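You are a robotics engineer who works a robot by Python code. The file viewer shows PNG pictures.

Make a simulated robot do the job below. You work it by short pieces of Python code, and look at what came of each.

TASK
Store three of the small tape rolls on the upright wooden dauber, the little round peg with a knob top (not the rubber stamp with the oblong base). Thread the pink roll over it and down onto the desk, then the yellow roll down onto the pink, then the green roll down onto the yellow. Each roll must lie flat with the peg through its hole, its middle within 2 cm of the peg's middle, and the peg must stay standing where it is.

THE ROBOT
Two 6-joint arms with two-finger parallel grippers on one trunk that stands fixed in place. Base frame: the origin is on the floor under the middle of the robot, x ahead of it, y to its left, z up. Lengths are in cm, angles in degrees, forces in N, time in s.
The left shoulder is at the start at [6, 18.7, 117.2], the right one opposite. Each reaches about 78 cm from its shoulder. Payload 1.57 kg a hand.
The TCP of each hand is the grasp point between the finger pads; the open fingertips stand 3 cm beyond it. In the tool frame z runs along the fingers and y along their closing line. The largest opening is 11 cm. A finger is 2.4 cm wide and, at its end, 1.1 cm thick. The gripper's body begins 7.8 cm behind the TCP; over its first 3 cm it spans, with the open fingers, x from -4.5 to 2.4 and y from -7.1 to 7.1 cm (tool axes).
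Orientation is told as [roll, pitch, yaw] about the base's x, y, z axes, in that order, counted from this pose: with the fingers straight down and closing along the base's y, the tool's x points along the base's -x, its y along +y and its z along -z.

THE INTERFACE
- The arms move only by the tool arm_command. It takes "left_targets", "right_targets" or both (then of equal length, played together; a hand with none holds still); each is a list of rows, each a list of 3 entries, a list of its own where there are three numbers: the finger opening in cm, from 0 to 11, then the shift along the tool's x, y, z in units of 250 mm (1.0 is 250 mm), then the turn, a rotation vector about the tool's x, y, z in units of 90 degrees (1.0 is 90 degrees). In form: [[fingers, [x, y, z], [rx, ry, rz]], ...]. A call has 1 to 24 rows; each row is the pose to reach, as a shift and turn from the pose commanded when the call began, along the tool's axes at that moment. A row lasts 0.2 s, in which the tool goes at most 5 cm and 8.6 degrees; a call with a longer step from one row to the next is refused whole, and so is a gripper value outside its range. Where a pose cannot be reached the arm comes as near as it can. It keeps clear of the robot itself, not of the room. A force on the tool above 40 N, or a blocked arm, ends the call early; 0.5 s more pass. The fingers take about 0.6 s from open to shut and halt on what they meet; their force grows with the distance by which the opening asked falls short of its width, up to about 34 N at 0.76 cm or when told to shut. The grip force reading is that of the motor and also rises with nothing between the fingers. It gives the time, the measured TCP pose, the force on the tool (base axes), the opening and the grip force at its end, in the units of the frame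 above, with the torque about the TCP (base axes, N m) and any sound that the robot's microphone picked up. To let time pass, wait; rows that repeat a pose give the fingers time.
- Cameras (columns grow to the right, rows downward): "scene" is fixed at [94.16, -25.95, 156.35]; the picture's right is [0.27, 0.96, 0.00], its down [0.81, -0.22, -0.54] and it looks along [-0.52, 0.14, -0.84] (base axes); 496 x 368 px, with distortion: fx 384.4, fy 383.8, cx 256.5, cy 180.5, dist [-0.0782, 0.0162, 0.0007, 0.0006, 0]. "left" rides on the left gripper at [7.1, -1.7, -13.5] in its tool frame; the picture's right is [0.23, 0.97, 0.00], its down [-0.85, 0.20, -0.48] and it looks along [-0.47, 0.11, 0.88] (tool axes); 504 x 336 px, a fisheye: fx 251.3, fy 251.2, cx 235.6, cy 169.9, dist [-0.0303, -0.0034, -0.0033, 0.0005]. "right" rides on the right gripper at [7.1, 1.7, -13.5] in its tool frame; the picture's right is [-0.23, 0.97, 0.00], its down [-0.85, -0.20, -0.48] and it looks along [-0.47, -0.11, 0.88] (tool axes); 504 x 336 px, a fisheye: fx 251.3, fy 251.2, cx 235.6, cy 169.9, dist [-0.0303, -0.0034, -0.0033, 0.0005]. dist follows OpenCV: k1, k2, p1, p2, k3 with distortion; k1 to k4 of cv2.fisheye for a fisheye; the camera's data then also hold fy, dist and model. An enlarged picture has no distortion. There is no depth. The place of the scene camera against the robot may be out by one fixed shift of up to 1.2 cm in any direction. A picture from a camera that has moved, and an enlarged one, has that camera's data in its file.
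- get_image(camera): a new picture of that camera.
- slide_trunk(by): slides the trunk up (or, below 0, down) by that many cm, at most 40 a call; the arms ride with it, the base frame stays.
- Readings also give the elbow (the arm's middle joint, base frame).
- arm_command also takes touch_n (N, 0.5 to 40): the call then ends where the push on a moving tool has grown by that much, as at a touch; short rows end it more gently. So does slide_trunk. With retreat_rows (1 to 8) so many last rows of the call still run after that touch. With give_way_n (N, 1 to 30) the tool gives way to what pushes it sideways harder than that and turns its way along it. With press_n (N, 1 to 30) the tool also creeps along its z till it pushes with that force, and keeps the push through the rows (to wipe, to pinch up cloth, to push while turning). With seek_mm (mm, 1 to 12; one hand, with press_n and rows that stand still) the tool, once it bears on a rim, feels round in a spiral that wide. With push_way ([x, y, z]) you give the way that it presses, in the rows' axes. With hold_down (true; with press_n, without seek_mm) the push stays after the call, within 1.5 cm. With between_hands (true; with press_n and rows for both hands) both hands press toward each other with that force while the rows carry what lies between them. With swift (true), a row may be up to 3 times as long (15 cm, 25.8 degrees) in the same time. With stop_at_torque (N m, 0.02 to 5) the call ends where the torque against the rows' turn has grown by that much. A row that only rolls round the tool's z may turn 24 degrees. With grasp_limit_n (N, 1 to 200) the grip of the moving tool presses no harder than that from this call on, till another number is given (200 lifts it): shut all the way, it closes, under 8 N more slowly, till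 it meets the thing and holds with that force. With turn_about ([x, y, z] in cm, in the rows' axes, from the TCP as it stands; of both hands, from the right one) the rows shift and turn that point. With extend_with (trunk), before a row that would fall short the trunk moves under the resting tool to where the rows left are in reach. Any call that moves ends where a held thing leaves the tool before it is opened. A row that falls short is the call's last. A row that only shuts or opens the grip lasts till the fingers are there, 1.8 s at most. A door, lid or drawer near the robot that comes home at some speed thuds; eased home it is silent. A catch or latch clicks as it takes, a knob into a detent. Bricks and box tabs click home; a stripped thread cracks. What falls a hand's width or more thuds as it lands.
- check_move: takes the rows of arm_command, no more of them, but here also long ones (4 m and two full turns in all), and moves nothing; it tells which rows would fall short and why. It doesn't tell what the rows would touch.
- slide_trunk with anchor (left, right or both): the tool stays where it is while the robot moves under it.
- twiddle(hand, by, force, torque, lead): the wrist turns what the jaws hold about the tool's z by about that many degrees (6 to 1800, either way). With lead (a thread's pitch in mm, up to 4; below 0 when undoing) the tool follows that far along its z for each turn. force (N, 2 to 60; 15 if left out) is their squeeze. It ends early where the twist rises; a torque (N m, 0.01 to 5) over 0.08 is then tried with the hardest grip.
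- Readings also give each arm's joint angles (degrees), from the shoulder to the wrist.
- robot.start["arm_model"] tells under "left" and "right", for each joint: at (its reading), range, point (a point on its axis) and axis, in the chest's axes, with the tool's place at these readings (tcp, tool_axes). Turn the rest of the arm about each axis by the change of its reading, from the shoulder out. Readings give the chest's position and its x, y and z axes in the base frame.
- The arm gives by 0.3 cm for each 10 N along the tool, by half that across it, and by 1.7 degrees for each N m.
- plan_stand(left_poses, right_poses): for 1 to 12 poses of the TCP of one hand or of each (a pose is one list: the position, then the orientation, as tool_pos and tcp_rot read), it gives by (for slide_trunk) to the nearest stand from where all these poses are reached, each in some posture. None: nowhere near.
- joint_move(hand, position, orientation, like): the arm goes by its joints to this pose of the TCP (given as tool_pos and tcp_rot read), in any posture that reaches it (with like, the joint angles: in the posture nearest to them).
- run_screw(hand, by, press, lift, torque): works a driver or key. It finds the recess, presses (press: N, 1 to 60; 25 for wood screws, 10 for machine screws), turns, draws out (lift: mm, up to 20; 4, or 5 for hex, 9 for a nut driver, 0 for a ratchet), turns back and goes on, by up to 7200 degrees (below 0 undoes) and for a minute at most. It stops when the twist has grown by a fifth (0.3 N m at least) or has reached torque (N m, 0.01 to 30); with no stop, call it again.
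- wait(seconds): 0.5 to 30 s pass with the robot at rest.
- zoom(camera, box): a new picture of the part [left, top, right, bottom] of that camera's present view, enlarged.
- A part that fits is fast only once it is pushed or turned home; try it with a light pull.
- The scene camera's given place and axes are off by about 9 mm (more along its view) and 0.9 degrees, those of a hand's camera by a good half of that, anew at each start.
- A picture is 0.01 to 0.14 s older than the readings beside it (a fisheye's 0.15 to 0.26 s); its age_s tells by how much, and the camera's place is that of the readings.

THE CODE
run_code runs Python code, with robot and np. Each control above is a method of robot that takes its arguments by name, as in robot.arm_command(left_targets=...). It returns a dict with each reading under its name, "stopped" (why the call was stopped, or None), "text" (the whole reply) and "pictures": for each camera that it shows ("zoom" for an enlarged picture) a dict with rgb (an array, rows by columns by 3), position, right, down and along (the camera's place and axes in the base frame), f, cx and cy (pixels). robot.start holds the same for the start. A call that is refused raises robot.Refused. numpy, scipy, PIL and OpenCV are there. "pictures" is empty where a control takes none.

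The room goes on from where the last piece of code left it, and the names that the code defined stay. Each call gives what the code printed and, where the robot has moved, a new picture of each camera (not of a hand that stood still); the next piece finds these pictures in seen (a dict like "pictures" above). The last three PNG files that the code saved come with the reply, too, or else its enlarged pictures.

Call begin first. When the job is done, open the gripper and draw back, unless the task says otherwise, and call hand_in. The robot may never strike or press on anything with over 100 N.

Request:
begin()

```text
The code runs in /workdir/runs/start0.
clock: 0.0
left_tool_pos: [43.34, 7.26, 107.74]
left_tcp_rot: [0.0, 0.0, 0.0]
left_ft_force: [0.1, -0.1, 0.5]
left_moment: [-0.01, -0.01, 0.0]
left_gripper_width: 11.01
left_grip_force: 0.1
left_joint angles: [-17.0, 25.5, 0.0, 94.0, 0.0, 60.4, 17.1]
left_elbow: [20.95, 14.01, 141.32]
right_tool_pos: [32.22, -29.92, 102.01]
right_tcp_rot: [0.1, 0.1, 0.0]
right_ft_force: [0.9, 0.3, -0.8]
right_moment: [0.01, -0.02, -0.02]
right_gripper_width: 10.98
right_grip_force: 0.0
right_joint angles: [23.0, 14.0, 0.0, 127.6, 0.0, 38.4, -23.0]
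right_elbow: [15.6, -22.52, 144.21]
trunk travel left (down, up): [-70.0, 29.0]
chest position: [0.21, -0.11, 117.16]
chest axes: [[1.0, -0.0002, -0.001], [0.0002, 1.0, 0.0006], [0.001, -0.0006, 1.0]]
at 0 s; pictures: scene, right, left
```

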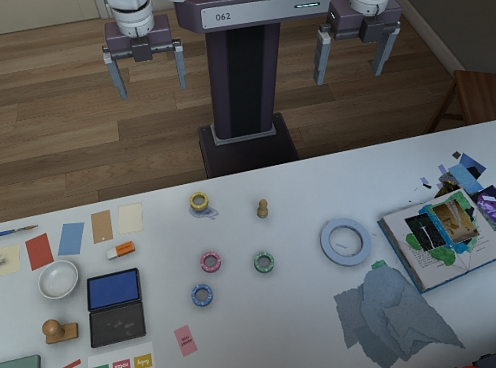

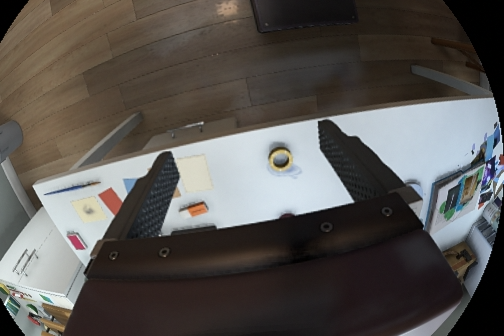

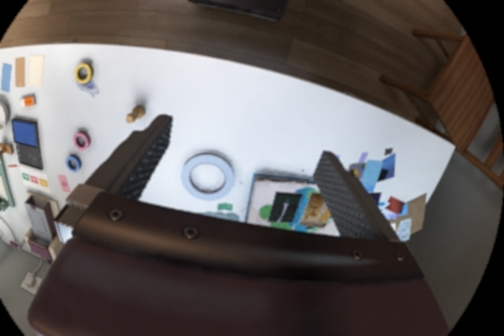

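```python
import cv2
from PIL import Image
print(robot.start.keys())
for k,v in robot.start['pictures'].items():
    print(k,{a:(b if a!='rgb' else b.shape) for a,b in v.items()})
print(robot.start['arm_model'])
z=robot.zoom(camera='scene',box=[170,180,300,320])
print({a:(b if a!='rgb' else b.shape) for a,b in z['pictures']['zoom'].items()})
z2=robot.zoom(camera='left',box=[50,50,170,190])
z3=robot.zoom(camera='right',box=[240,125,320,195])
```

```text
dict_keys(['stopped', 'text', 'clock', 'left_tool_pos', 'left_tcp_rot', 'left_ft_force', 'left_moment', 'left_gripper_width', 'left_grip_force', 'left_joint angles', 'left_elbow', 'right_tool_pos', 'right_tcp_rot', 'right_ft_force', 'right_moment', 'right_gripper_width', 'right_grip_force', 'right_joint angles', 'right_elbow', 'trunk travel left (down, up)', 'chest position', 'chest axes', 'pictures', 'arm_model'])
scene {'position': array([ 94.16, -25.95, 156.35]), 'right': array([0.2665, 0.9638, 0.    ]), 'down': array([ 0.8105, -0.2241, -0.5411]), 'along': array([-0.5216,  0.1442, -0.8409]), 'f': 384.4, 'cx': 256.5, 'cy': 180.5, 'fy': 383.8, 'dist': array([-0.0782,  0.0162,  0.0007,  0.0006,  0.    ]), 'model': 'radial', 'age_s': 0.083, 'rgb': (368, 496, 3)}
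right {'position': array([ 25.14, -28.3 , 115.66]), 'right': array([ 2.269e-01,  9.739e-01, -6.000e-04]), 'down': array([ 0.8557, -0.1991,  0.4777]), 'along': array([ 0.4652, -0.1089, -0.8785]), 'f': 251.3, 'cx': 235.6, 'cy': 169.9, 'fy': 251.2, 'dist': array([-0.0303, -0.0034, -0.0033,  0.0005]), 'model': 'fisheye', 'age_s': 0.196, 'rgb': (336, 504, 3)}
left {'position': array([ 36.15,   5.63, 121.23]), 'right': array([-2.270e-01,  9.739e-01,  3.000e-04]), 'down': array([0.8551, 0.1992, 0.4787]), 'along': array([ 0.4661,  0.109 , -0.878 ]), 'f': 251.3, 'cx': 235.6, 'cy': 169.9, 'fy': 251.2, 'dist': array([-0.0303, -0.0034, -0.0033,  0.0005]), 'model': 'fisheye', 'age_s': 0.176, 'rgb': (336, 504, 3)}
{'left': {'at': [-17.04, 25.53, 0.0, 93.96, -0.03, 60.44, 17.07], 'range': [[-129.0, 129.0], [-18.0, 155.0], [0.0, 0.0], [2.0, 147.0], [-164.0, 164.0], [-55.0, 115.0], [-172.0, 172.0]], 'point': [[5.89, 18.8, -9.97], [5.88, 18.81, 0.03], [9.41, 17.73, 7.77], [20.51, 14.33, 24.38], [28.78, 11.8, 23.34], [43.01, 7.43, 14.94], [43.02, 7.43, 7.94]], 'axis': [[-0.001, 0.0006, 1.0], [0.2931, 0.9561, -0.0003], [0.0, 0.0, 0.0], [0.2931, 0.9561, -0.0003], [-0.8327, 0.2554, 0.4913], [0.2934, 0.956, 0.0002], [-0.0023, 0.0005, 1.0]], 'slides': [False, False, False, False, False, False, False], 'tcp': [43.06, 7.42, -9.36], 'tool_axes': [[-1.0, -0.0001, -0.0023], [-0.0001, 1.0, -0.0005], [0.0023, -0.0005, -1.0]]}, 'right': {'at': [23.05, 14.04, 0.0, 127.6, -0.01, 38.36, -23.03], 'range': [[-129.0, 129.0], [-18.0, 155.0], [0.0, 0.0], [2.0, 147.0], [-164.0, 164.0], [-55.0, 115.0], [-172.0, 172.0]], 'point': [[5.89, -18.67, -9.95], [5.88, -18.66, 0.05], [7.79, -19.47, 8.37], [15.22, -22.63, 26.97], [22.22, -25.61, 22.74], [31.99, -29.77, 9.35], [32.0, -29.78, 2.35]], 'axis': [[0.001, -0.0006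, -1.0], [0.3915, 0.9202, -0.0002], [0.0, 0.0, 0.0], [0.3915, 0.9202, -0.0002], [0.5718, -0.2434, -0.7834], [0.3914, 0.9202, -0.0003], [0.0009, -0.0007, -1.0]], 'slides': [False, False, False, False, False, False, False], 'tcp': [32.01, -29.79, -14.95], 'tool_axes': [[-1.0, 0.0002, -0.0009], [0.0002, 1.0, -0.0007], [0.0009, -0.0007, -1.0]]}}
{'position': array([ 94.16, -25.95, 156.35]), 'right': array([0.2665, 0.9638, 0.    ]), 'down': array([ 0.8105, -0.2241, -0.5411]), 'along': array([-0.5216,  0.1442, -0.8409]), 'f': 997.2, 'cx': 304.7, 'cy': 1.2, 'age_s': 0.083, 'rgb': (369, 496, 3)}
at 0 s; pictures: 002_zoom.png, 003_zoom.png, 004_zoom.png
```

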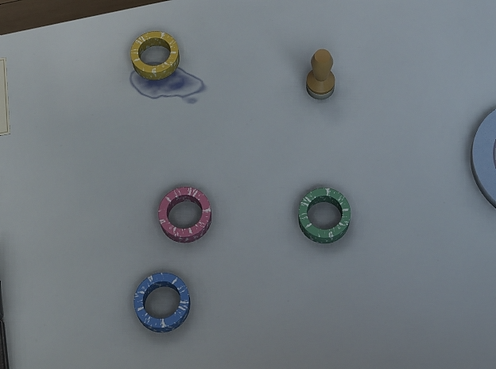

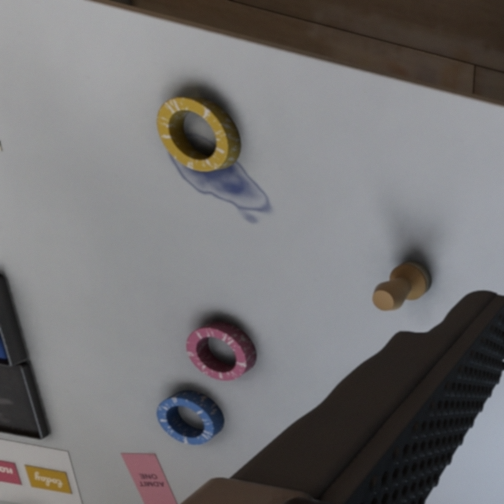

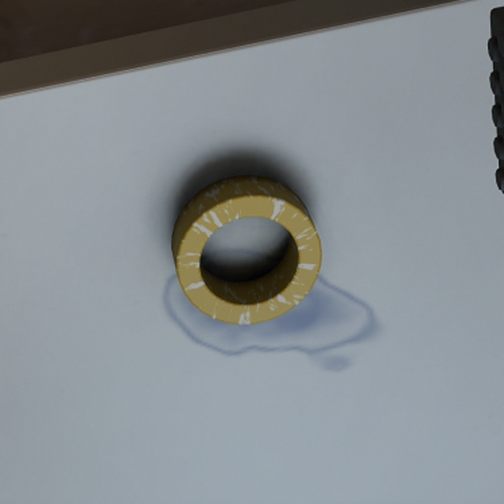

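```python
from scipy.spatial.transform import Rotation as Rot
from scipy.optimize import least_squares
np.set_printoptions(precision=3,suppress=True)
def ray(c,u,v):
    K=np.array([[c['f'],0,c['cx']],[0,c.get('fy',c['f']),c['cy']],[0,0,1.]])
    p=np.array([[[u,v]]],float)
    m=c.get('model')
    if m=='fisheye': x,y=cv2.fisheye.undistortPoints(p,K,np.array(c['dist'],float))[0,0]
    elif m=='radial': x,y=cv2.undistortPoints(p,K,np.array(c['dist'],float))[0,0]
    else: x,y=(u-c['cx'])/c['f'],(v-c['cy'])/c['f']
    d=np.array(c['right'])*x+np.array(c['down'])*y+np.array(c['along'])
    return np.array(c['position'],float),d/np.linalg.norm(d)
def proj(c,P):
    P=np.atleast_2d(P)-np.array(c['position'])
    X=np.stack([P@c['right'],P@c['down'],P@c['along']],1)
    K=np.array([[c['f'],0,c['cx']],[0,c.get('fy',c['f']),c['cy']],[0,0,1.]])
    m=c.get('model')
    if m=='fisheye': return cv2.fisheye.projectPoints(X[None],np.zeros(3),np.zeros(3),K,np.array(c['dist'],float))[0].reshape(-1,2)
    if m=='radial': return cv2.projectPoints(X,np.zeros(3),np.zeros(3),K,np.array(c['dist'],float))[0].reshape(-1,2)
    return X[:,:2]/X[:,2:]*c['f']+[c['cx'],c['cy']]
def tri(rs):
    A=np.zeros((3,3));b=np.zeros(3)
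    for o,d in rs:
        M=np.eye(3)-np.outer(d,d);A+=M;b+=M@o
    P=np.linalg.solve(A,b)
    return P,[round(float(np.linalg.norm(np.cross(P-o,d))),2) for o,d in rs]
def onz(c,u,v,z):
    o,d=ray(c,u,v);return o+d*(z-o[2])/d[2]
S=z['pictures']['zoom'];L=z2['pictures']['zoom'];R=z3['pictures']['zoom']
for c in (L,R): print({a:(b if a!='rgb' else b.shape) for a,b in c.items()})
print('yellow',tri([ray(S,155,53),ray(L,191,134),ray(R,248.5,259.5)]))
print('yellow LR',tri([ray(L,191,134),ray(R,248.5,259.5)]))
print('pink',tri([ray(S,185,210),ray(L,217,353)]))
print('blue',tri([ray(S,162,300),ray(L,186,419)]))
print('peg top',tri([ray(S,322,59),ray(L,385,297)]))
print('peg base',tri([ray(S,321,83),ray(L,409,280)]))
```

```text
{'position': array([ 36.15,   5.63, 121.23]), 'right': array([-0.227,  0.974,  0.   ]), 'down': array([0.855, 0.199, 0.479]), 'along': array([ 0.466,  0.109, -0.878]), 'f': 628.4, 'cx': 672.6, 'cy': 437.1, 'age_s': 0.176, 'rgb': (504, 504, 3)}
{'position': array([ 25.14, -28.3 , 115.66]), 'right': array([ 0.227,  0.974, -0.001]), 'down': array([ 0.856, -0.199,  0.478]), 'along': array([ 0.465, -0.109, -0.878]), 'f': 1493.9, 'cx': -26.1, 'cy': 314.9, 'age_s': 0.196, 'rgb': (504, 504, 3)}
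yellow (array([ 45.944, -25.661,  75.249]), [1.44, 0.79, 1.0])
yellow LR (array([ 45.866, -24.713,  75.743]), [0.41, 0.41])
pink (array([ 61.651, -26.701,  73.895]), [1.04, 1.04])
blue (array([ 68.67 , -30.105,  73.649]), [1.05, 1.05])
peg top (array([ 52.421, -11.921,  77.932]), [0.88, 0.88])
peg base (array([ 52.41 , -11.932,  73.354]), [0.89, 0.89])
at 0 s; pictures: none, as the robot has not moved
```

```python
R0=np.diag([-1.,1,-1])
def Rof(rpy): return Rot.from_euler('xyz',rpy,degrees=True).as_matrix()@R0
def rpyof(M): return Rot.from_matrix(M@R0.T).as_euler('xyz',degrees=True)
state={'last':robot.start}
cmd={h:[np.array(robot.start[h+'_tool_pos'],float),Rof([0,0,0]),11.0] for h in('left','right')}
def show(r,h):
    print(h,'pos',r[h+'_tool_pos'],'rot',r[h+'_tcp_rot'],'F',r[h+'_ft_force'],'M',r[h+'_moment'],'w',r[h+'_gripper_width'],'gf',r[h+'_grip_force'],'stopped',r['stopped'])
def mkrows(h,pos,rpy,g,step,astep,hold=0):
    p0,M0,g0=cmd[h]
    p1=p0 if pos is None else np.array(pos,float)
    M1=M0 if rpy is None else Rof(rpy)
    g=g0 if g is None else g
    d=M0.T@(p1-p0); rv=Rot.from_matrix(M0.T@M1).as_rotvec(degrees=True)
    n=int(max(1,np.ceil(np.linalg.norm(d)/step),np.ceil(np.linalg.norm(rv)/astep)))
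    return p1,M1,g,d,rv,n
def move(h,pos=None,rpy=None,g=None,step=3.0,astep=6.0,hold=0,quiet=False,**kw):
    p1,M1,g,d,rv,n=mkrows(h,pos,rpy,g,step,astep)
    while True:
        p1,M1,g,d,rv,n=mkrows(h,p1,rpyof(M1),g,step,astep)
        m=min(n,24-hold)
        fr=[(i+1)/n for i in range(m)]
        last=(m==n)
        if last: fr+= [1.0]*hold
        rows=[[float(g),[float(x) for x in d*f/25],[float(x) for x in rv*f/90]] for f in fr]
        r=robot.arm_command(**{h+'_targets':rows},**kw)
        state['last']=r
        p0,M0,_=cmd[h]
        if r['stopped']:
            cmd[h]=[np.array(r[h+'_tool_pos'],float),Rof(r[h+'_tcp_rot']),g]
            print('STOPPED',r['text']);break
        f=fr[-1]
        cmd[h]=[p0+M0@(d*f),M0@Rot.from_rotvec(rv*f,degrees=True).as_matrix(),g]
        if last:break
    if not quiet: show(r,h)
    return r
def check(h,pos,rpy):
    p1,M1,g,d,rv,n=mkrows(h,pos,rpy,None,1000,1000)
    r=robot.check_move(**{h+'_targets':[[float(g),[float(x) for x in d/25],[float(x) for x in rv/90]]]})
    print(r['text'])
check('right',[52,-12,80],[0,0,0])
check('right',[62,-26,78],[0,0,0])
check('right',[60,-12,78],[0,0,0])
check('right',[45,-25,78],[0,0,0])
r=move('left',[40,22,107.7],[0,0,0])
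r=move('right',[54,-20,95],[0,0,0])
print(r['text'])
```

```text
every row is in reach
right hand would fall short: row 1 (row 1: the arm is stretched; short by 4.6 cm and 0.0 degrees; no clear posture reaches the last pose from here; it does with the tool turned by [0.0, -30.0, 0.0] degrees about the base axes; with extend_with the robot looks for a place from which the rows are in reach)
right hand would fall short: row 1 (row 1: the arm is stretched; short by 2.5 cm and 0.0 degrees; the last pose is in reach with the trunk moved by -15.0 cm; with extend_with the robot looks for a place from which the rows are in reach)
every row is in reach
left pos [39.85, 22.17, 107.72] rot [0.1, 0.0, 0.0] F [0.1, -0.3, 1.0] M [0.0, 0.03, 0.01] w 11.01 gf 0.1 stopped None
right pos [53.79, -20.0, 95.24] rot [0.1, 0.1, 0.0] F [-0.6, 0.6, 0.8] M [-0.01, 0.0, 0.0] w 10.98 gf 0.1 stopped None
clock: 5.5
left_tool_pos: [39.82, 22.14, 107.63]
left_tcp_rot: [0.0, 0.0, 0.0]
left_ft_force: [0.1, -0.3, -0.4]
left_moment: [0.0, 0.02, -0.04]
left_gripper_width: 11.01
left_grip_force: 0.0
left_joint angles: [5.6, 16.5, 0.0, 108.3, 0.0, 55.1, -5.6]
left_elbow: [17.16, 19.89, 143.35]
right_tool_pos: [53.79, -20.0, 95.24]
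right_tcp_rot: [0.1, 0.1, 0.0]
right_ft_force: [-0.6, 0.6, 0.8]
right_moment: [-0.01, 0.0, 0.0]
right_gripper_width: 10.98
right_grip_force: 0.1
right_joint angles: [1.5, 54.4, 0.0, 70.2, 0.0, 55.4, -1.5]
right_elbow: [31.47, -19.34, 131.1]
right joints allow a turn about the tool's z of: [170.0, -170.0]
trunk travel left (down, up): [-70.0, 29.0]
chest position: [0.33, 0.06, 117.19]
chest axes: [[1.0, 0.0, -0.0016], [0.0, 1.0, 0.0], [0.0016, 0.0, 1.0]]
at 5 s; pictures: scene, right, left
```

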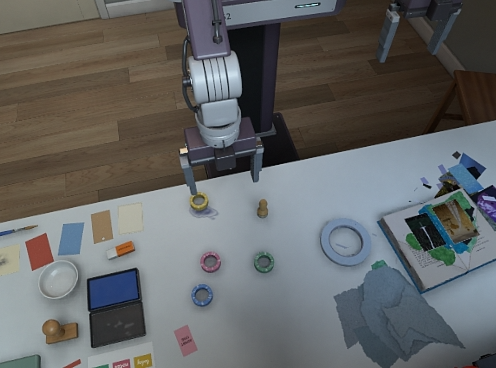

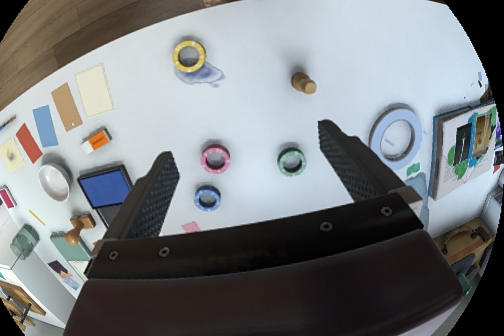

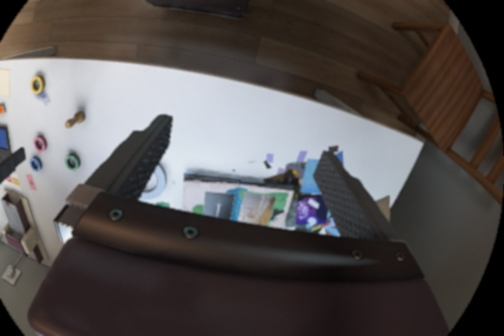

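```python
r=robot.slide_trunk(by=-14,anchor='both'); show(r,'right'); show(r,'left'); print(r['chest position'])
views=[]
def snap(h,tag=''):
    r=robot.get_image(camera=h)
    c=r['pictures'][h]
    return c
def zoomat(cam,P,half,c=None):
    if c is None: c=snap(cam)
    u,v=proj(c,P)[0]
    H,W=c['rgb'].shape[:2]
    box=[int(max(0,u-half)),int(max(0,v-half)),int(min(W,u+half)),int(min(H,v+half))]
    return robot.zoom(camera=cam,box=box)['pictures']['zoom']
est={'yellow':np.array([45.8,-24.8,75.5]),'pink':np.array([61,-25.8,75.5]),'green':np.array([64.5,-14.5,75.5]),'blue':np.array([67.5,-29,75.5]),'peg':np.array([52,-11.3,77])}
c=snap('right')
print({k:proj(c,v) for k,v in est.items()})
print(robot.get_image(camera='right')['text'])
zs={k:zoomat('right',est[k],30,c) for k in ('pink','green','peg')}
```

```text
right pos [53.77, -20.02, 95.26] rot [0.1, 0.1, 0.0] F [-0.9, -0.2, 0.2] M [0.02, -0.02, 0.0] w 10.98 gf 0.0 stopped None
left pos [39.8, 22.17, 107.63] rot [0.0, 0.0, 0.0] F [0.5, 0.6, -0.2] M [-0.01, 0.01, 0.02] w 11.01 gf 0.0 stopped None
[0.14, 0.05, 103.29]
{'yellow': array([[184.927,  51.894]]), 'pink': array([[207.54 , 155.155]]), 'green': array([[286.776, 160.344]]), 'blue': array([[199.86 , 194.958]]), 'peg': array([[297.928,  75.396]])}
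taken
at 8 s; pictures: scene, 015_zoom.png, 016_zoom.png, 017_zoom.png
```

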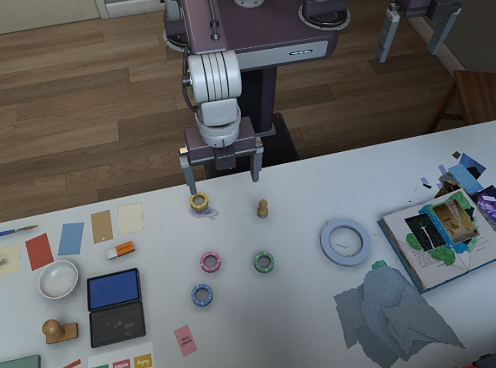

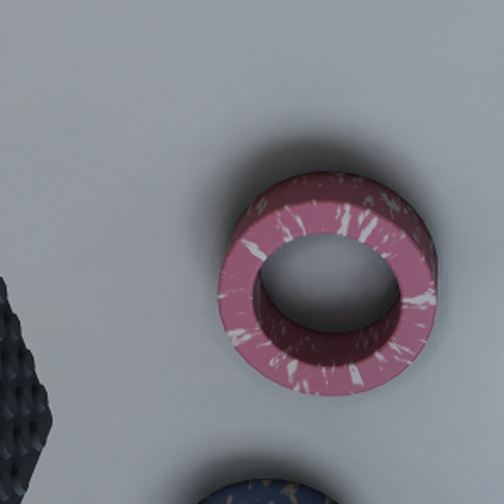

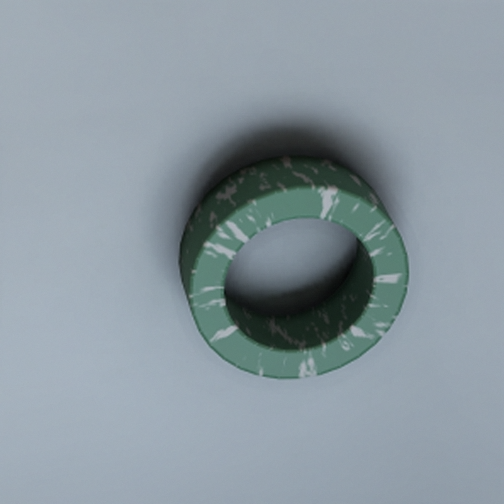

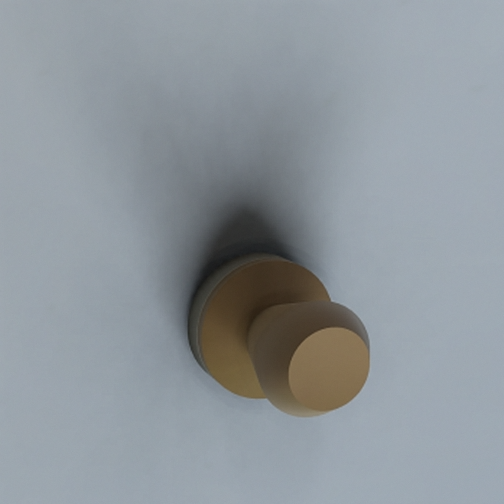

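```python
est={'yellow':np.array([46.2,-24.3,75.3]),'pink':np.array([61.5,-24.8,75.3]),'green':np.array([64.5,-13.7,75.3]),'blue':np.array([68,-28,75.3]),'peg':np.array([52.3,-10.6,77])}
data=[]
def collect(h,names=('yellow','pink','green','blue','peg'),rad=3.8):
    r=robot.wait(seconds=0.5)
    c=snap(h)
    d={'h':h,'full':c,'pos':np.array(r[h+'_tool_pos']),'rot':np.array(r[h+'_tcp_rot']),'cmd':[np.copy(x) for x in cmd[h]],'z':{}}
    H,W=c['rgb'].shape[:2]
    for k in names:
        u,v=proj(c,est[k])[0]
        dist=np.linalg.norm(est[k]-c['position'])
        half=max(26,251*rad/dist*(1.2 if k=='peg' else 1))
        if u<half*0.7 or u>W-half*0.7 or v<half*0.7 or v>215: continue
        d['z'][k]=zoomat(h,est[k],half,c)
    data.append(d)
    print(len(data)-1,d['pos'],d['rot'],list(d['z']))
    return d
def sheet(imgs,name,cols=4,sz=300):
    rows=(len(imgs)+cols-1)//cols
    o=np.zeros((rows*sz,cols*sz,3),np.uint8)
    for i,im in enumerate(imgs):
        s=sz/max(im.shape[:2]); t=cv2.resize(im,None,fx=s,fy=s,interpolation=cv2.INTER_AREA)[:sz,:sz]
        o[i//cols*sz:i//cols*sz+t.shape[0],i%cols*sz:i%cols*sz+t.shape[1]]=t
    Image.fromarray(o).save(name)
collect('right')
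for p,rp in [([58,-19,88],[0,0,0]),([60,-12,90],[0,0,40]),([56,-27,90],[0,0,-40]),([52,-18,90],[0,-20,0]),([56,-18,92],[0,20,0])]:
    move('right',p,rp,quiet=True); collect('right')
sheet([d['full']['rgb'] for d in data],'a.png',3,504)
sheet([z['rgb'] for d in data for z in d['z'].values()],'b.png',6,250)
```

```text
0 [ 53.79 -19.98  95.22] [0.1 0.1 0. ] ['yellow', 'pink', 'green', 'blue', 'peg']
1 [ 57.8  -18.99  88.07] [0.1 0.1 0. ] ['pink', 'green', 'blue', 'peg']
2 [ 59.11 -14.44  89.45] [-0.1  0.3 25.8] ['pink', 'green', 'blue', 'peg']
3 [ 51.26 -28.03  89.28] [  0.    0.1 -54.3] ['yellow', 'pink', 'green', 'blue']
4 [ 49.66 -18.25  89.47] [  0.  -19.8 -14.3] ['yellow', 'pink', 'green', 'blue', 'peg']
5 [ 53.05 -19.1   91.21] [  0.2  14.6 -14.1] ['yellow', 'pink', 'green', 'peg']
at 21 s; pictures: scene, right, a.png, b.png
```

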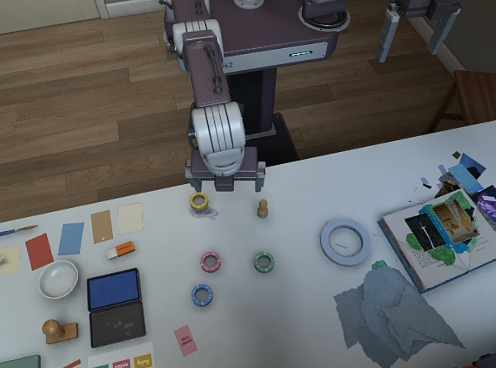

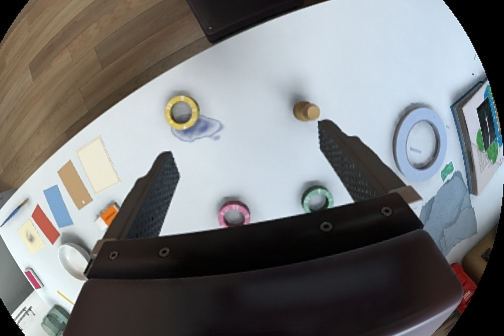

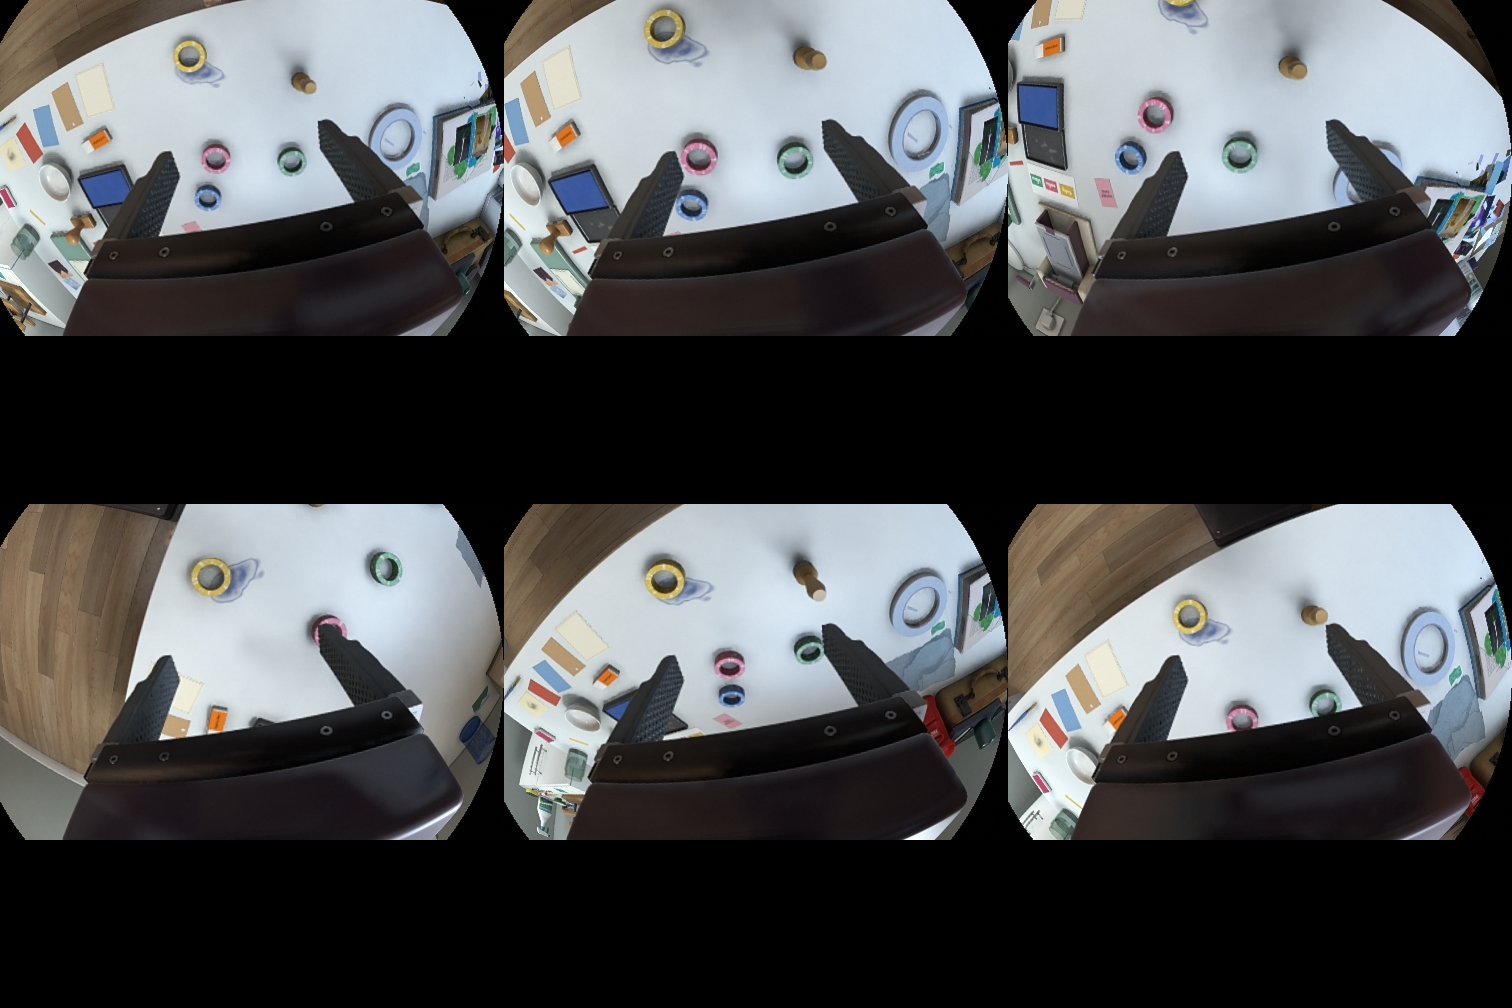

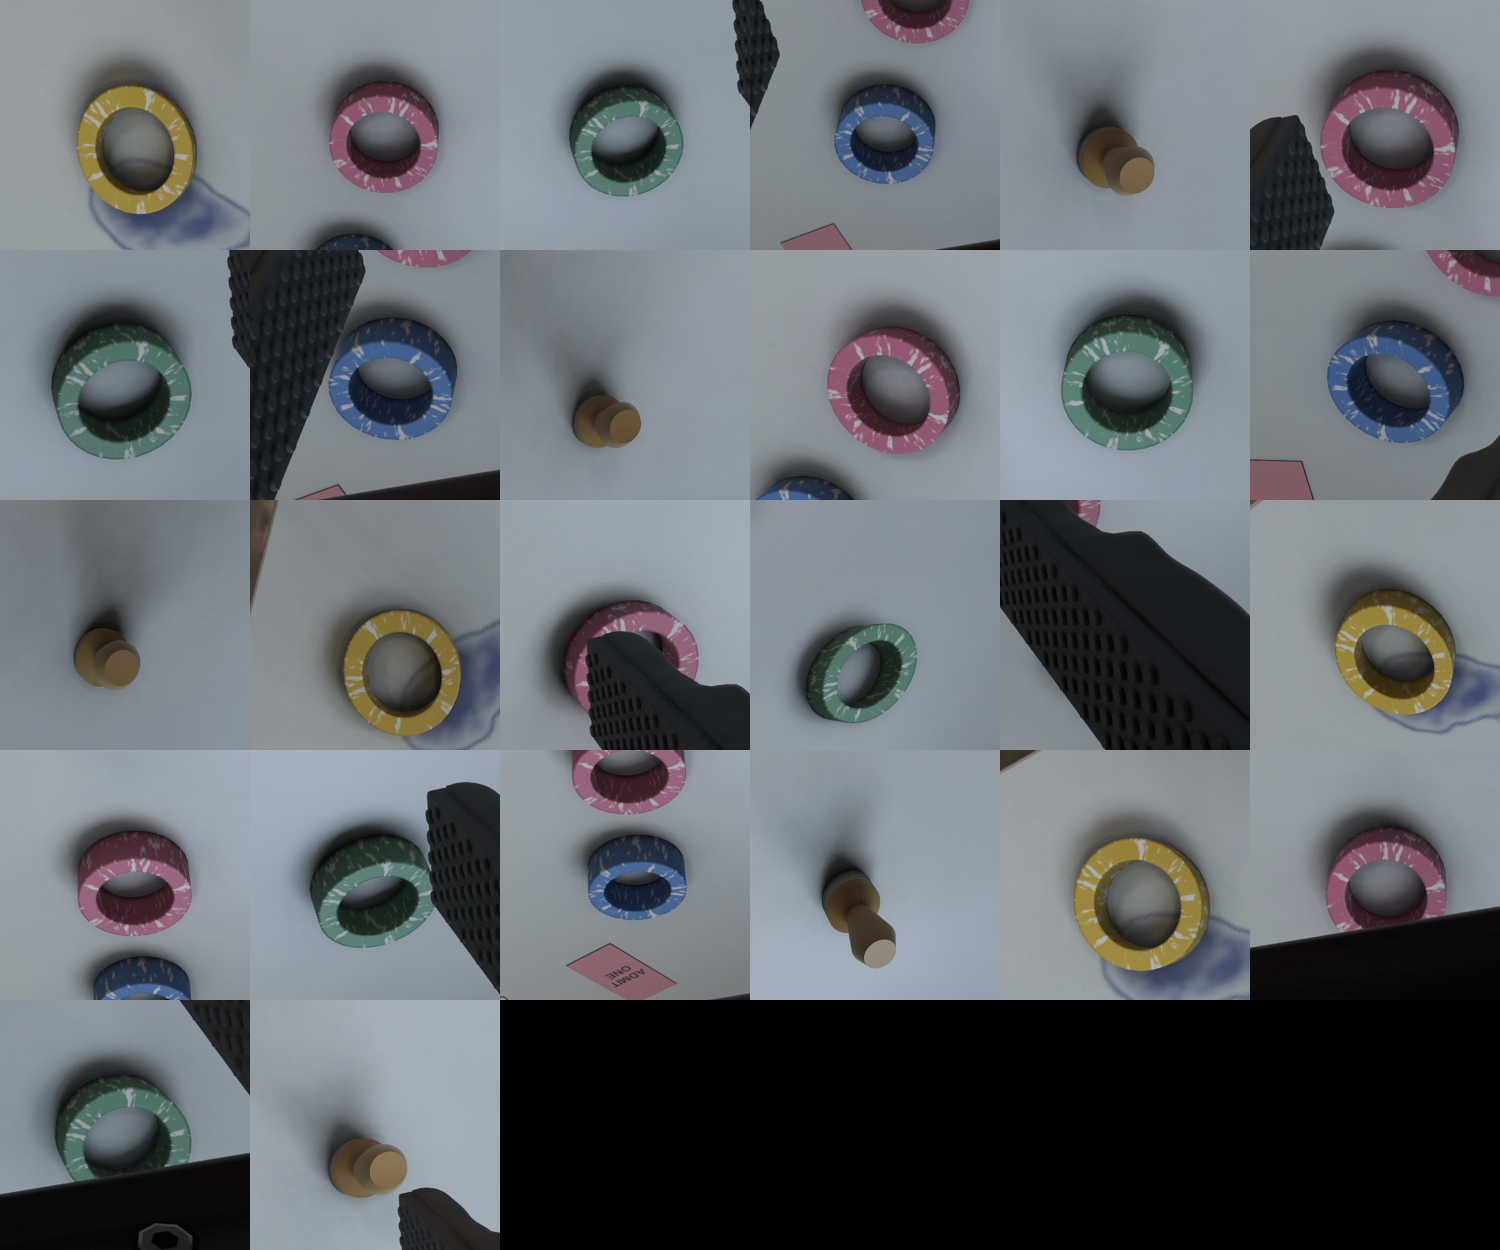

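```python
print(state['last']['text'])
print({k:v for k,v in state['last'].items() if k not in('text','pictures')})
print(cmd['right'][0],rpyof(cmd['right'][1]))
```

```text
clock: 20.5
left_tool_pos: [39.85, 21.98, 107.59]
left_tcp_rot: [0.0, 0.0, 0.0]
left_ft_force: [1.0, 0.6, 0.4]
left_moment: [-0.02, -0.02, -0.02]
left_gripper_width: 11.01
left_grip_force: 0.0
left_joint angles: [5.6, 10.6, 0.0, 83.0, 0.0, 86.3, -5.6]
left_elbow: [14.36, 19.66, 130.43]
right_tool_pos: [53.05, -19.1, 91.26]
right_tcp_rot: [0.2, 14.6, -14.1]
right_ft_force: [-0.5, 0.4, 0.1]
right_moment: [-0.01, 0.01, -0.01]
right_gripper_width: 10.98
right_grip_force: 0.0
right_joint angles: [2.2, 69.4, 0.0, 16.6, 3.3, 108.1, 12.6]
right_elbow: [33.81, -19.7, 109.65]
right hand out of reach, approached as far as the arm can: row 7 (row 7: the arm is stretched; short by 0.7 cm and 5.0 degrees)
right joints allow a turn about the tool's z of: [160.0, -180.0]
trunk travel left (down, up): [-56.0, 43.0]
chest position: [0.09, 0.05, 102.72]
chest axes: [[1.0, 0.0, -0.0016], [0.0, 1.0, -0.0001], [0.0016, 0.0001, 1.0]]
{'stopped': None, 'clock': 20.5, 'left_tool_pos': [39.85, 21.98, 107.59], 'left_tcp_rot': [0.0, 0.0, 0.0], 'left_ft_force': [1.0, 0.6, 0.4], 'left_moment': [-0.02, -0.02, -0.02], 'left_gripper_width': 11.01, 'left_grip_force': 0.0, 'left_joint angles': [5.6, 10.6, 0.0, 83.0, 0.0, 86.3, -5.6], 'left_elbow': [14.36, 19.66, 130.43], 'right_tool_pos': [53.05, -19.1, 91.26], 'right_tcp_rot': [0.2, 14.6, -14.1], 'right_ft_force': [-0.5, 0.4, 0.1], 'right_moment': [-0.01, 0.01, -0.01], 'right_gripper_width': 10.98, 'right_grip_force': 0.0, 'right_joint angles': [2.2, 69.4, 0.0, 16.6, 3.3, 108.1, 12.6], 'right_elbow': [33.81, -19.7, 109.65], 'right hand out of reach, approached as far as the arm can':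 'row 7 (row 7: the arm is stretched; short by 0.7 cm and 5.0 degrees)', "right joints allow a turn about the tool's z of": [160.0, -180.0], 'trunk travel left (down, up)': [-56.0, 43.0], 'chest position': [0.09, 0.05, 102.72], 'chest axes': [[1.0, 0.0, -0.0016], [0.0, 1.0, -0.0001], [0.0016, 0.0001, 1.0]]}
[ 56. -18.  92.] [ 0. 20.  0.]
at 21 s; pictures: none, as the robot has not moved
```

```python
def sync(h,r):
    cmd[h][0]=np.array(r[h+'_tool_pos'],float);cmd[h][1]=Rof(r[h+'_tcp_rot'])
def move(h,pos=None,rpy=None,g=None,step=3.0,astep=6.0,hold=0,quiet=False,**kw):
    p1,M1,g,d,rv,n=mkrows(h,pos,rpy,g,step,astep)
    while True:
        p1,M1,g,d,rv,n=mkrows(h,p1,rpyof(M1),g,step,astep)
        m=min(n,24-hold)
        fr=[(i+1)/n for i in range(m)]
        last=(m==n)
        if last: fr+= [1.0]*hold
        rows=[[float(g),[float(x) for x in d*f/25],[float(x) for x in rv*f/90]] for f in fr]
        r=robot.arm_command(**{h+'_targets':rows},**kw)
        state['last']=r
        p0,M0,_=cmd[h]
        odd=[l for l in r['text'].split('\n') if 'reach' in l or 'short' in l or 'sound' in l or 'heard' in l]
        if odd: print('NOTE',odd)
        if r['stopped'] or any('reach' in l or 'short' in l for l in odd):
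            sync(h,r);cmd[h][2]=g; state['ok']=False
            print('STOPPED',r['stopped']);break
        f=fr[-1]
        cmd[h]=[p0+M0@(d*f),M0@Rot.from_rotvec(rv*f,degrees=True).as_matrix(),g]
        state['ok']=True
        if last:break
    if not quiet: show(r,h)
    return r
sync('right',state['last']);sync('left',state['last'])
for d in data:
    M=Rof(d['rot']);c=d['full']
    print(M.T@(c['position']-d['pos']),M.T@c['right'],M.T@c['along'])
c=zs['pink']
for zt in (74.5,75.3):
    a=[onz(c,*p,zt) for p in [(219,300),(437,298),(261,295),(401,298),(328,200),(328,396)]]
    print(np.linalg.norm(a[0]-a[1]),np.linalg.norm(a[2]-a[3]),np.linalg.norm(a[4]-a[5]),(a[4]+a[5])/2)
```

```text
[  7.014   1.754 -13.545] [-0.227  0.974  0.   ] [-0.465 -0.109  0.879]
[  6.973   1.793 -13.365] [-0.226  0.974  0.002] [-0.464 -0.109  0.879]
[  7.236   1.674 -13.415] [-0.226  0.974 -0.001] [-0.468 -0.108  0.877]
[  7.046   1.623 -13.518] [-0.223  0.975 -0.001] [-0.466 -0.106  0.878]
[  7.103   1.678 -13.43 ] [-0.227  0.974  0.001] [-0.467 -0.109  0.878]
[  6.977   1.641 -13.368] [-0.227  0.974 -0.   ] [-0.467 -0.108  0.878]
4.436872402517215 2.8445545499795566 4.450513028559998 [ 62.677 -24.997  74.5  ]
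4.333418659526437 2.7782285913673843 4.346741229584547 [ 62.306 -24.84   75.3  ]
at 21 s; pictures: none, as the robot has not moved
```

```python
from scipy.ndimage import map_coordinates, gaussian_filter
def nomM(h):
    s=1 if h=='right' else -1
    r=np.array([-0.227*s,0.974,0.0]);a=np.array([-0.466,-0.109*s,0.878])
    r/=np.linalg.norm(r);a-=r*(a@r);a/=np.linalg.norm(a)
    return np.array([7.1,1.7*s,-13.5]),np.stack([r,np.cross(a,r),a],1)
mount={'left':np.zeros(6),'right':np.zeros(6)}
def campose(h,pos,rot,m=None):
    m=mount[h] if m is None else m
    t,C=nomM(h);M=Rof(rot)
    return np.array(pos)+M@(t+m[:3]),M@Rot.from_rotvec(m[3:],degrees=True).as_matrix()@C
def fix(c,d,m=None):
    o,C=campose(d['h'],d['pos'],d['rot'],m)
    c2=dict(c);c2.update(position=o,right=C[:,0],down=C[:,1],along=C[:,2]);return c2
def circ(c0,r,n=90):
    a=np.linspace(0,2*np.pi,n,endpoint=False)
    return np.array(c0)+r*np.stack([np.cos(a),np.sin(a),0*a],1)
def samp(im,uv):
    return np.stack([map_coordinates(im[...,k],[uv[...,1],uv[...,0]],order=1,mode='nearest') for k in range(im.shape[2])],-1)
def findcirc(c,c0,radii,rng=1.6,st=0.08,dl=0.07):
    im=cv2.GaussianBlur(c['rgb'].astype(np.float32),(0,0),1.5)
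    g=np.arange(-rng,rng+1e-6,st);best=(-1,None)
    base=np.concatenate([np.concatenate([circ(c0,r-dl,48),circ(c0,r+dl,48)]) for r in radii])
    off=np.array([[x,y,0] for x in g for y in g])
    P=(base[None]+off[:,None]).reshape(-1,3)
    uv=proj(c,P).reshape(len(off),len(radii),2,48,2)
    v=samp(im,uv)
    df=np.linalg.norm(v[:,:,0]-v[:,:,1],axis=-1)
    sc=np.sqrt(np.minimum(df,60)).mean((1,2))
    i=sc.argmax();return np.array(c0)+off[i],sc[i]
def edges(c,c0,r,w=0.12,n=90,thr=2.5):
    im=cv2.GaussianBlur(c['rgb'].astype(np.float32),(0,0),1.0)
    a=proj(c,circ(c0,r-w,n));b=proj(c,circ(c0,r+w,n));out=[]
    H,W=im.shape[:2]
    for p,q in zip(a,b):
        L_=np.linalg.norm(q-p);k=max(7,int(L_*3));t=np.linspace(0,1,k)
        uv=p+(q-p)*t[:,None]
        if uv.min()<2 or uv[:,0].max()>W-3 or uv[:,1].max()>H-3: continue
        v=samp(im,uv);gr=np.linalg.norm(np.gradient(v,axis=0),axis=1)/(L_/(k-1))
        i=gr.argmax()
        if i in(0,k-1) or gr[i]<thr: continue
        wt=np.clip(gr-0.6*gr[i],0,None)*(np.abs(np.arange(k)-i)<8)
        out.append((uv*wt[:,None]).sum(0)/wt.sum())
    return np.array(out).reshape(-1,2)
def backz(c,uv,z):
    d=np.outer((uv[:,0]-c['cx'])/c['f'],c['right'])+np.outer((uv[:,1]-c['cy'])/c['f'],c['down'])+c['along']
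    return c['position']+d*((z-c['position'][2])/d[:,2])[:,None]
def draw(c,curves,pts=None):
    im=np.clip(c['rgb'].astype(float)*1.3,0,255).astype(np.uint8).copy()
    for P in curves:
        cv2.polylines(im,[np.round(proj(c,P)*16).astype(np.int32)],True,(255,0,0),1,cv2.LINE_AA,4)
    if pts is not None:
        for p in pts: cv2.circle(im,(int(round(p[0])),int(round(p[1]))),2,(0,255,255),-1)
    return im
obs=[];ims=[]
skip={(3,'pink'),(3,'blue')}
for i,d in enumerate(data):
    for k,zc in d['z'].items():
        if (i,k) in skip: continue
        c=fix(zc,d)
        if k=='peg':
            c0=np.array([52.8,-10.3,79.0]);rr=[0.64]
        else:
            c0=est[k]+[0.6,0,-0.5];rr=[2.2,1.41]
        cc,sc=findcirc(c,c0,rr)
        E=[edges(c,cc,r) for r in rr]
        print(i,k,cc,round(sc,2),[len(e) for e in E])
        for j,e in enumerate(E): obs.append((i,k,j,e))
        ims.append(draw(c,[circ(cc,r) for r in rr],np.concatenate(E)))
sheet(ims,'b.png',6,250)
```

```text
0 yellow [ 46.56 -24.62  74.8 ] 6.84 [90, 58]
0 pink [ 62.58 -25.04  74.8 ] 6.2 [88, 56]
0 green [ 65.74 -13.54  74.8 ] 6.36 [87, 56]
0 blue [ 69.32 -28.24  74.8 ] 6.41 [89, 61]
0 peg [ 53.52 -10.38  79.  ] 5.08 [87]
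1 pink [ 62.5  -25.04  74.8 ] 6.33 [89, 61]
1 green [ 65.66 -13.62  74.8 ] 6.35 [88, 62]
1 blue [ 69.24 -28.32  74.8 ] 6.55 [90, 78]
1 peg [ 53.36 -10.38  79.  ] 4.61 [58]
2 pink [ 62.18 -24.96  74.8 ] 6.26 [90, 59]
2 green [ 65.34 -13.54  74.8 ] 6.26 [90, 57]
2 blue [ 68.92 -28.16  74.8 ] 6.34 [89, 65]
2 peg [ 51.76 -11.42  79.  ] 4.67 [64]
3 yellow [ 47.2  -25.26  74.8 ] 6.73 [90, 61]
3 green [ 66.46 -14.26  74.8 ] 6.07 [87, 58]
4 yellow [ 47.12 -24.86  74.8 ] 6.47 [88, 72]
4 pink [ 63.22 -25.28  74.8 ] 6.4 [87, 57]
4 green [ 66.46 -13.78  74.8 ] 5.77 [88, 33]
4 blue [ 70.04 -28.56  74.8 ] 6.63 [88, 59]
4 peg [ 54.32 -10.62  79.  ] 5.29 [71]
5 yellow [ 46.72 -24.7   74.8 ] 6.78 [89, 70]
5 pink [ 62.58 -25.12  74.8 ] 5.21 [62, 67]
5 green [ 64.54 -13.7   74.8 ] 5.1 [71, 75]
5 peg [ 53.6  -10.46  79.  ] 4.98 [84]
at 21 s; pictures: b.png
```

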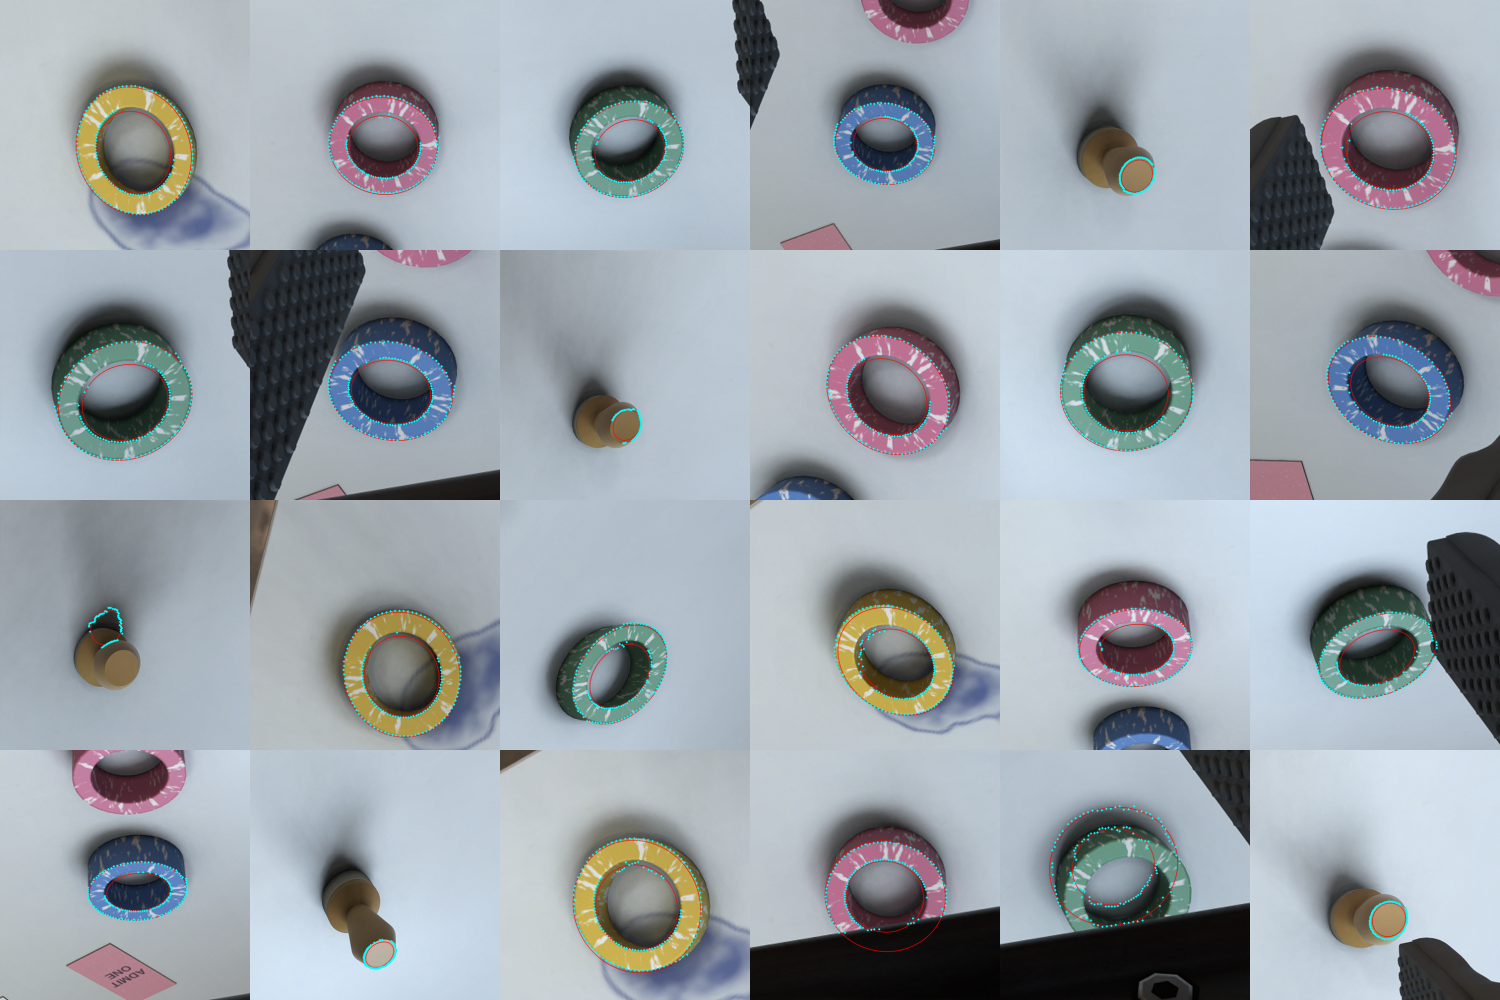

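```python
names=['yellow','pink','green','blue','peg']
def unpack(x):
    m=x[:6];zt,zp,ro,ri,rp=x[6:11]
    C={k:np.array([x[11+2*j],x[12+2*j],zp if k=='peg' else zt]) for j,k in enumerate(names)}
    return m,C,(ro,ri,rp)
def resid(x,obs,sep=False):
    m,C,(ro,ri,rp)=unpack(x);out=[]
    for i,k,j,e in obs:
        d=data[i];c=fix(d['z'][k],d,m)
        P=backz(c,e,C[k][2]);r=rp if k=='peg' else (ro,ri)[j]
        out.append(np.linalg.norm(P[:,:2]-C[k][:2],axis=1)-r)
    if sep: return out
    return np.concatenate(out+[m[:3]*0.1,m[3:]*0.1])
bad={(2,'peg'),(5,'green')}
ob=[o for o in obs if (o[0],o[1]) not in bad]
x=np.array([0,0,0,0,0,0,75,79.5,2.15,1.45,0.62,46.5,-24.6,62.3,-25,65.5,-13.6,69,-28.2,53.2,-10.4])
s=least_squares(resid,x,args=(ob,),loss='soft_l1',f_scale=0.05);x=s.x
print(unpack(x),np.median(np.abs(s.fun)))
def reobs(x,w=0.15,idx=None):
    m,C,(ro,ri,rp)=unpack(x);obs=[];ims=[]
    for i,d in enumerate(data):
        if d['h']!='right' or (idx is not None and i not in idx): continue
        for k,zc in d['z'].items():
            if (i,k) in skip: continue
            c=fix(zc,d,m);rr=[rp] if k=='peg' else [ro,ri]
            cc,sc=findcirc(c,C[k],rr,rng=0.3,st=0.02,dl=0.04)
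            E=[edges(c,cc,r,w=0.08) for r in rr]
            print(i,k,(cc-C[k])[:2],end=' | ')
            for j,e in enumerate(E):
                if len(e): obs.append((i,k,j,e))
            ims.append(draw(c,[circ(C[k],r) for r in rr],np.concatenate(E)))
        print()
    return obs,ims
ob,ims=reobs(x)
s=least_squares(resid,x,args=(ob,),loss='soft_l1',f_scale=0.05);x=s.x
print(unpack(x),np.median(np.abs(s.fun)))
sheet(ims,'b.png',6,250)
```

```text
(array([ 0.423, -0.828, -0.394,  0.172, -0.113,  0.031]), {'yellow': array([ 46.226, -25.427,  75.545]), 'pink': array([ 62.039, -25.87 ,  75.545]), 'green': array([ 65.201, -14.559,  75.545]), 'blue': array([ 68.754, -29.107,  75.545]), 'peg': array([ 52.996, -11.484,  80.068])}, (np.float64(2.1756997452776803), np.float64(1.4770360190821865), np.float64(0.7002363170867947))) 0.02542130282902022
0 yellow [-0.04  0.  ] | 0 pink [-0.02 -0.02] | 0 green [-0.04  0.  ] | 0 blue [ 0.   -0.02] | 0 peg [0.   0.02] | 
1 pink [-0.1  -0.02] | 1 green [-0.12 -0.06] | 1 blue [-0.1  -0.02] | 1 peg [-0.04 -0.06] | 
2 pink [0.06 0.04] | 2 green [0.04 0.02] | 2 blue [0.06 0.02] | 2 peg [0.14 0.08] | 
3 yellow [0.02 0.02] | 3 green [ 0.   -0.02] | 
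4 yellow [-0.04 -0.02] | 4 pink [0. 0.] | 4 green [0.02 0.02] | 4 blue [0.02 0.  ] | 4 peg [0. 0.] | 
5 yellow [0.   0.02] | 5 pink [0.02 0.  ] | 5 green [0.   0.02] | 5 peg [0.06 0.04] | 
(array([ 0.444, -0.783, -0.411,  0.231, -0.137,  0.053]), {'yellow': array([ 46.207, -25.416,  75.546]), 'pink': array([ 62.035, -25.87 ,  75.546]), 'green': array([ 65.199, -14.543,  75.546]), 'blue': array([ 68.76 , -29.119,  75.546]), 'peg': array([ 53.04 , -11.432,  79.994])}, (np.float64(2.177955214196258), np.float64(1.4949142707100422), np.float64(0.7078946025350777))) 0.027550493945473598
at 21 s; pictures: b.png
```

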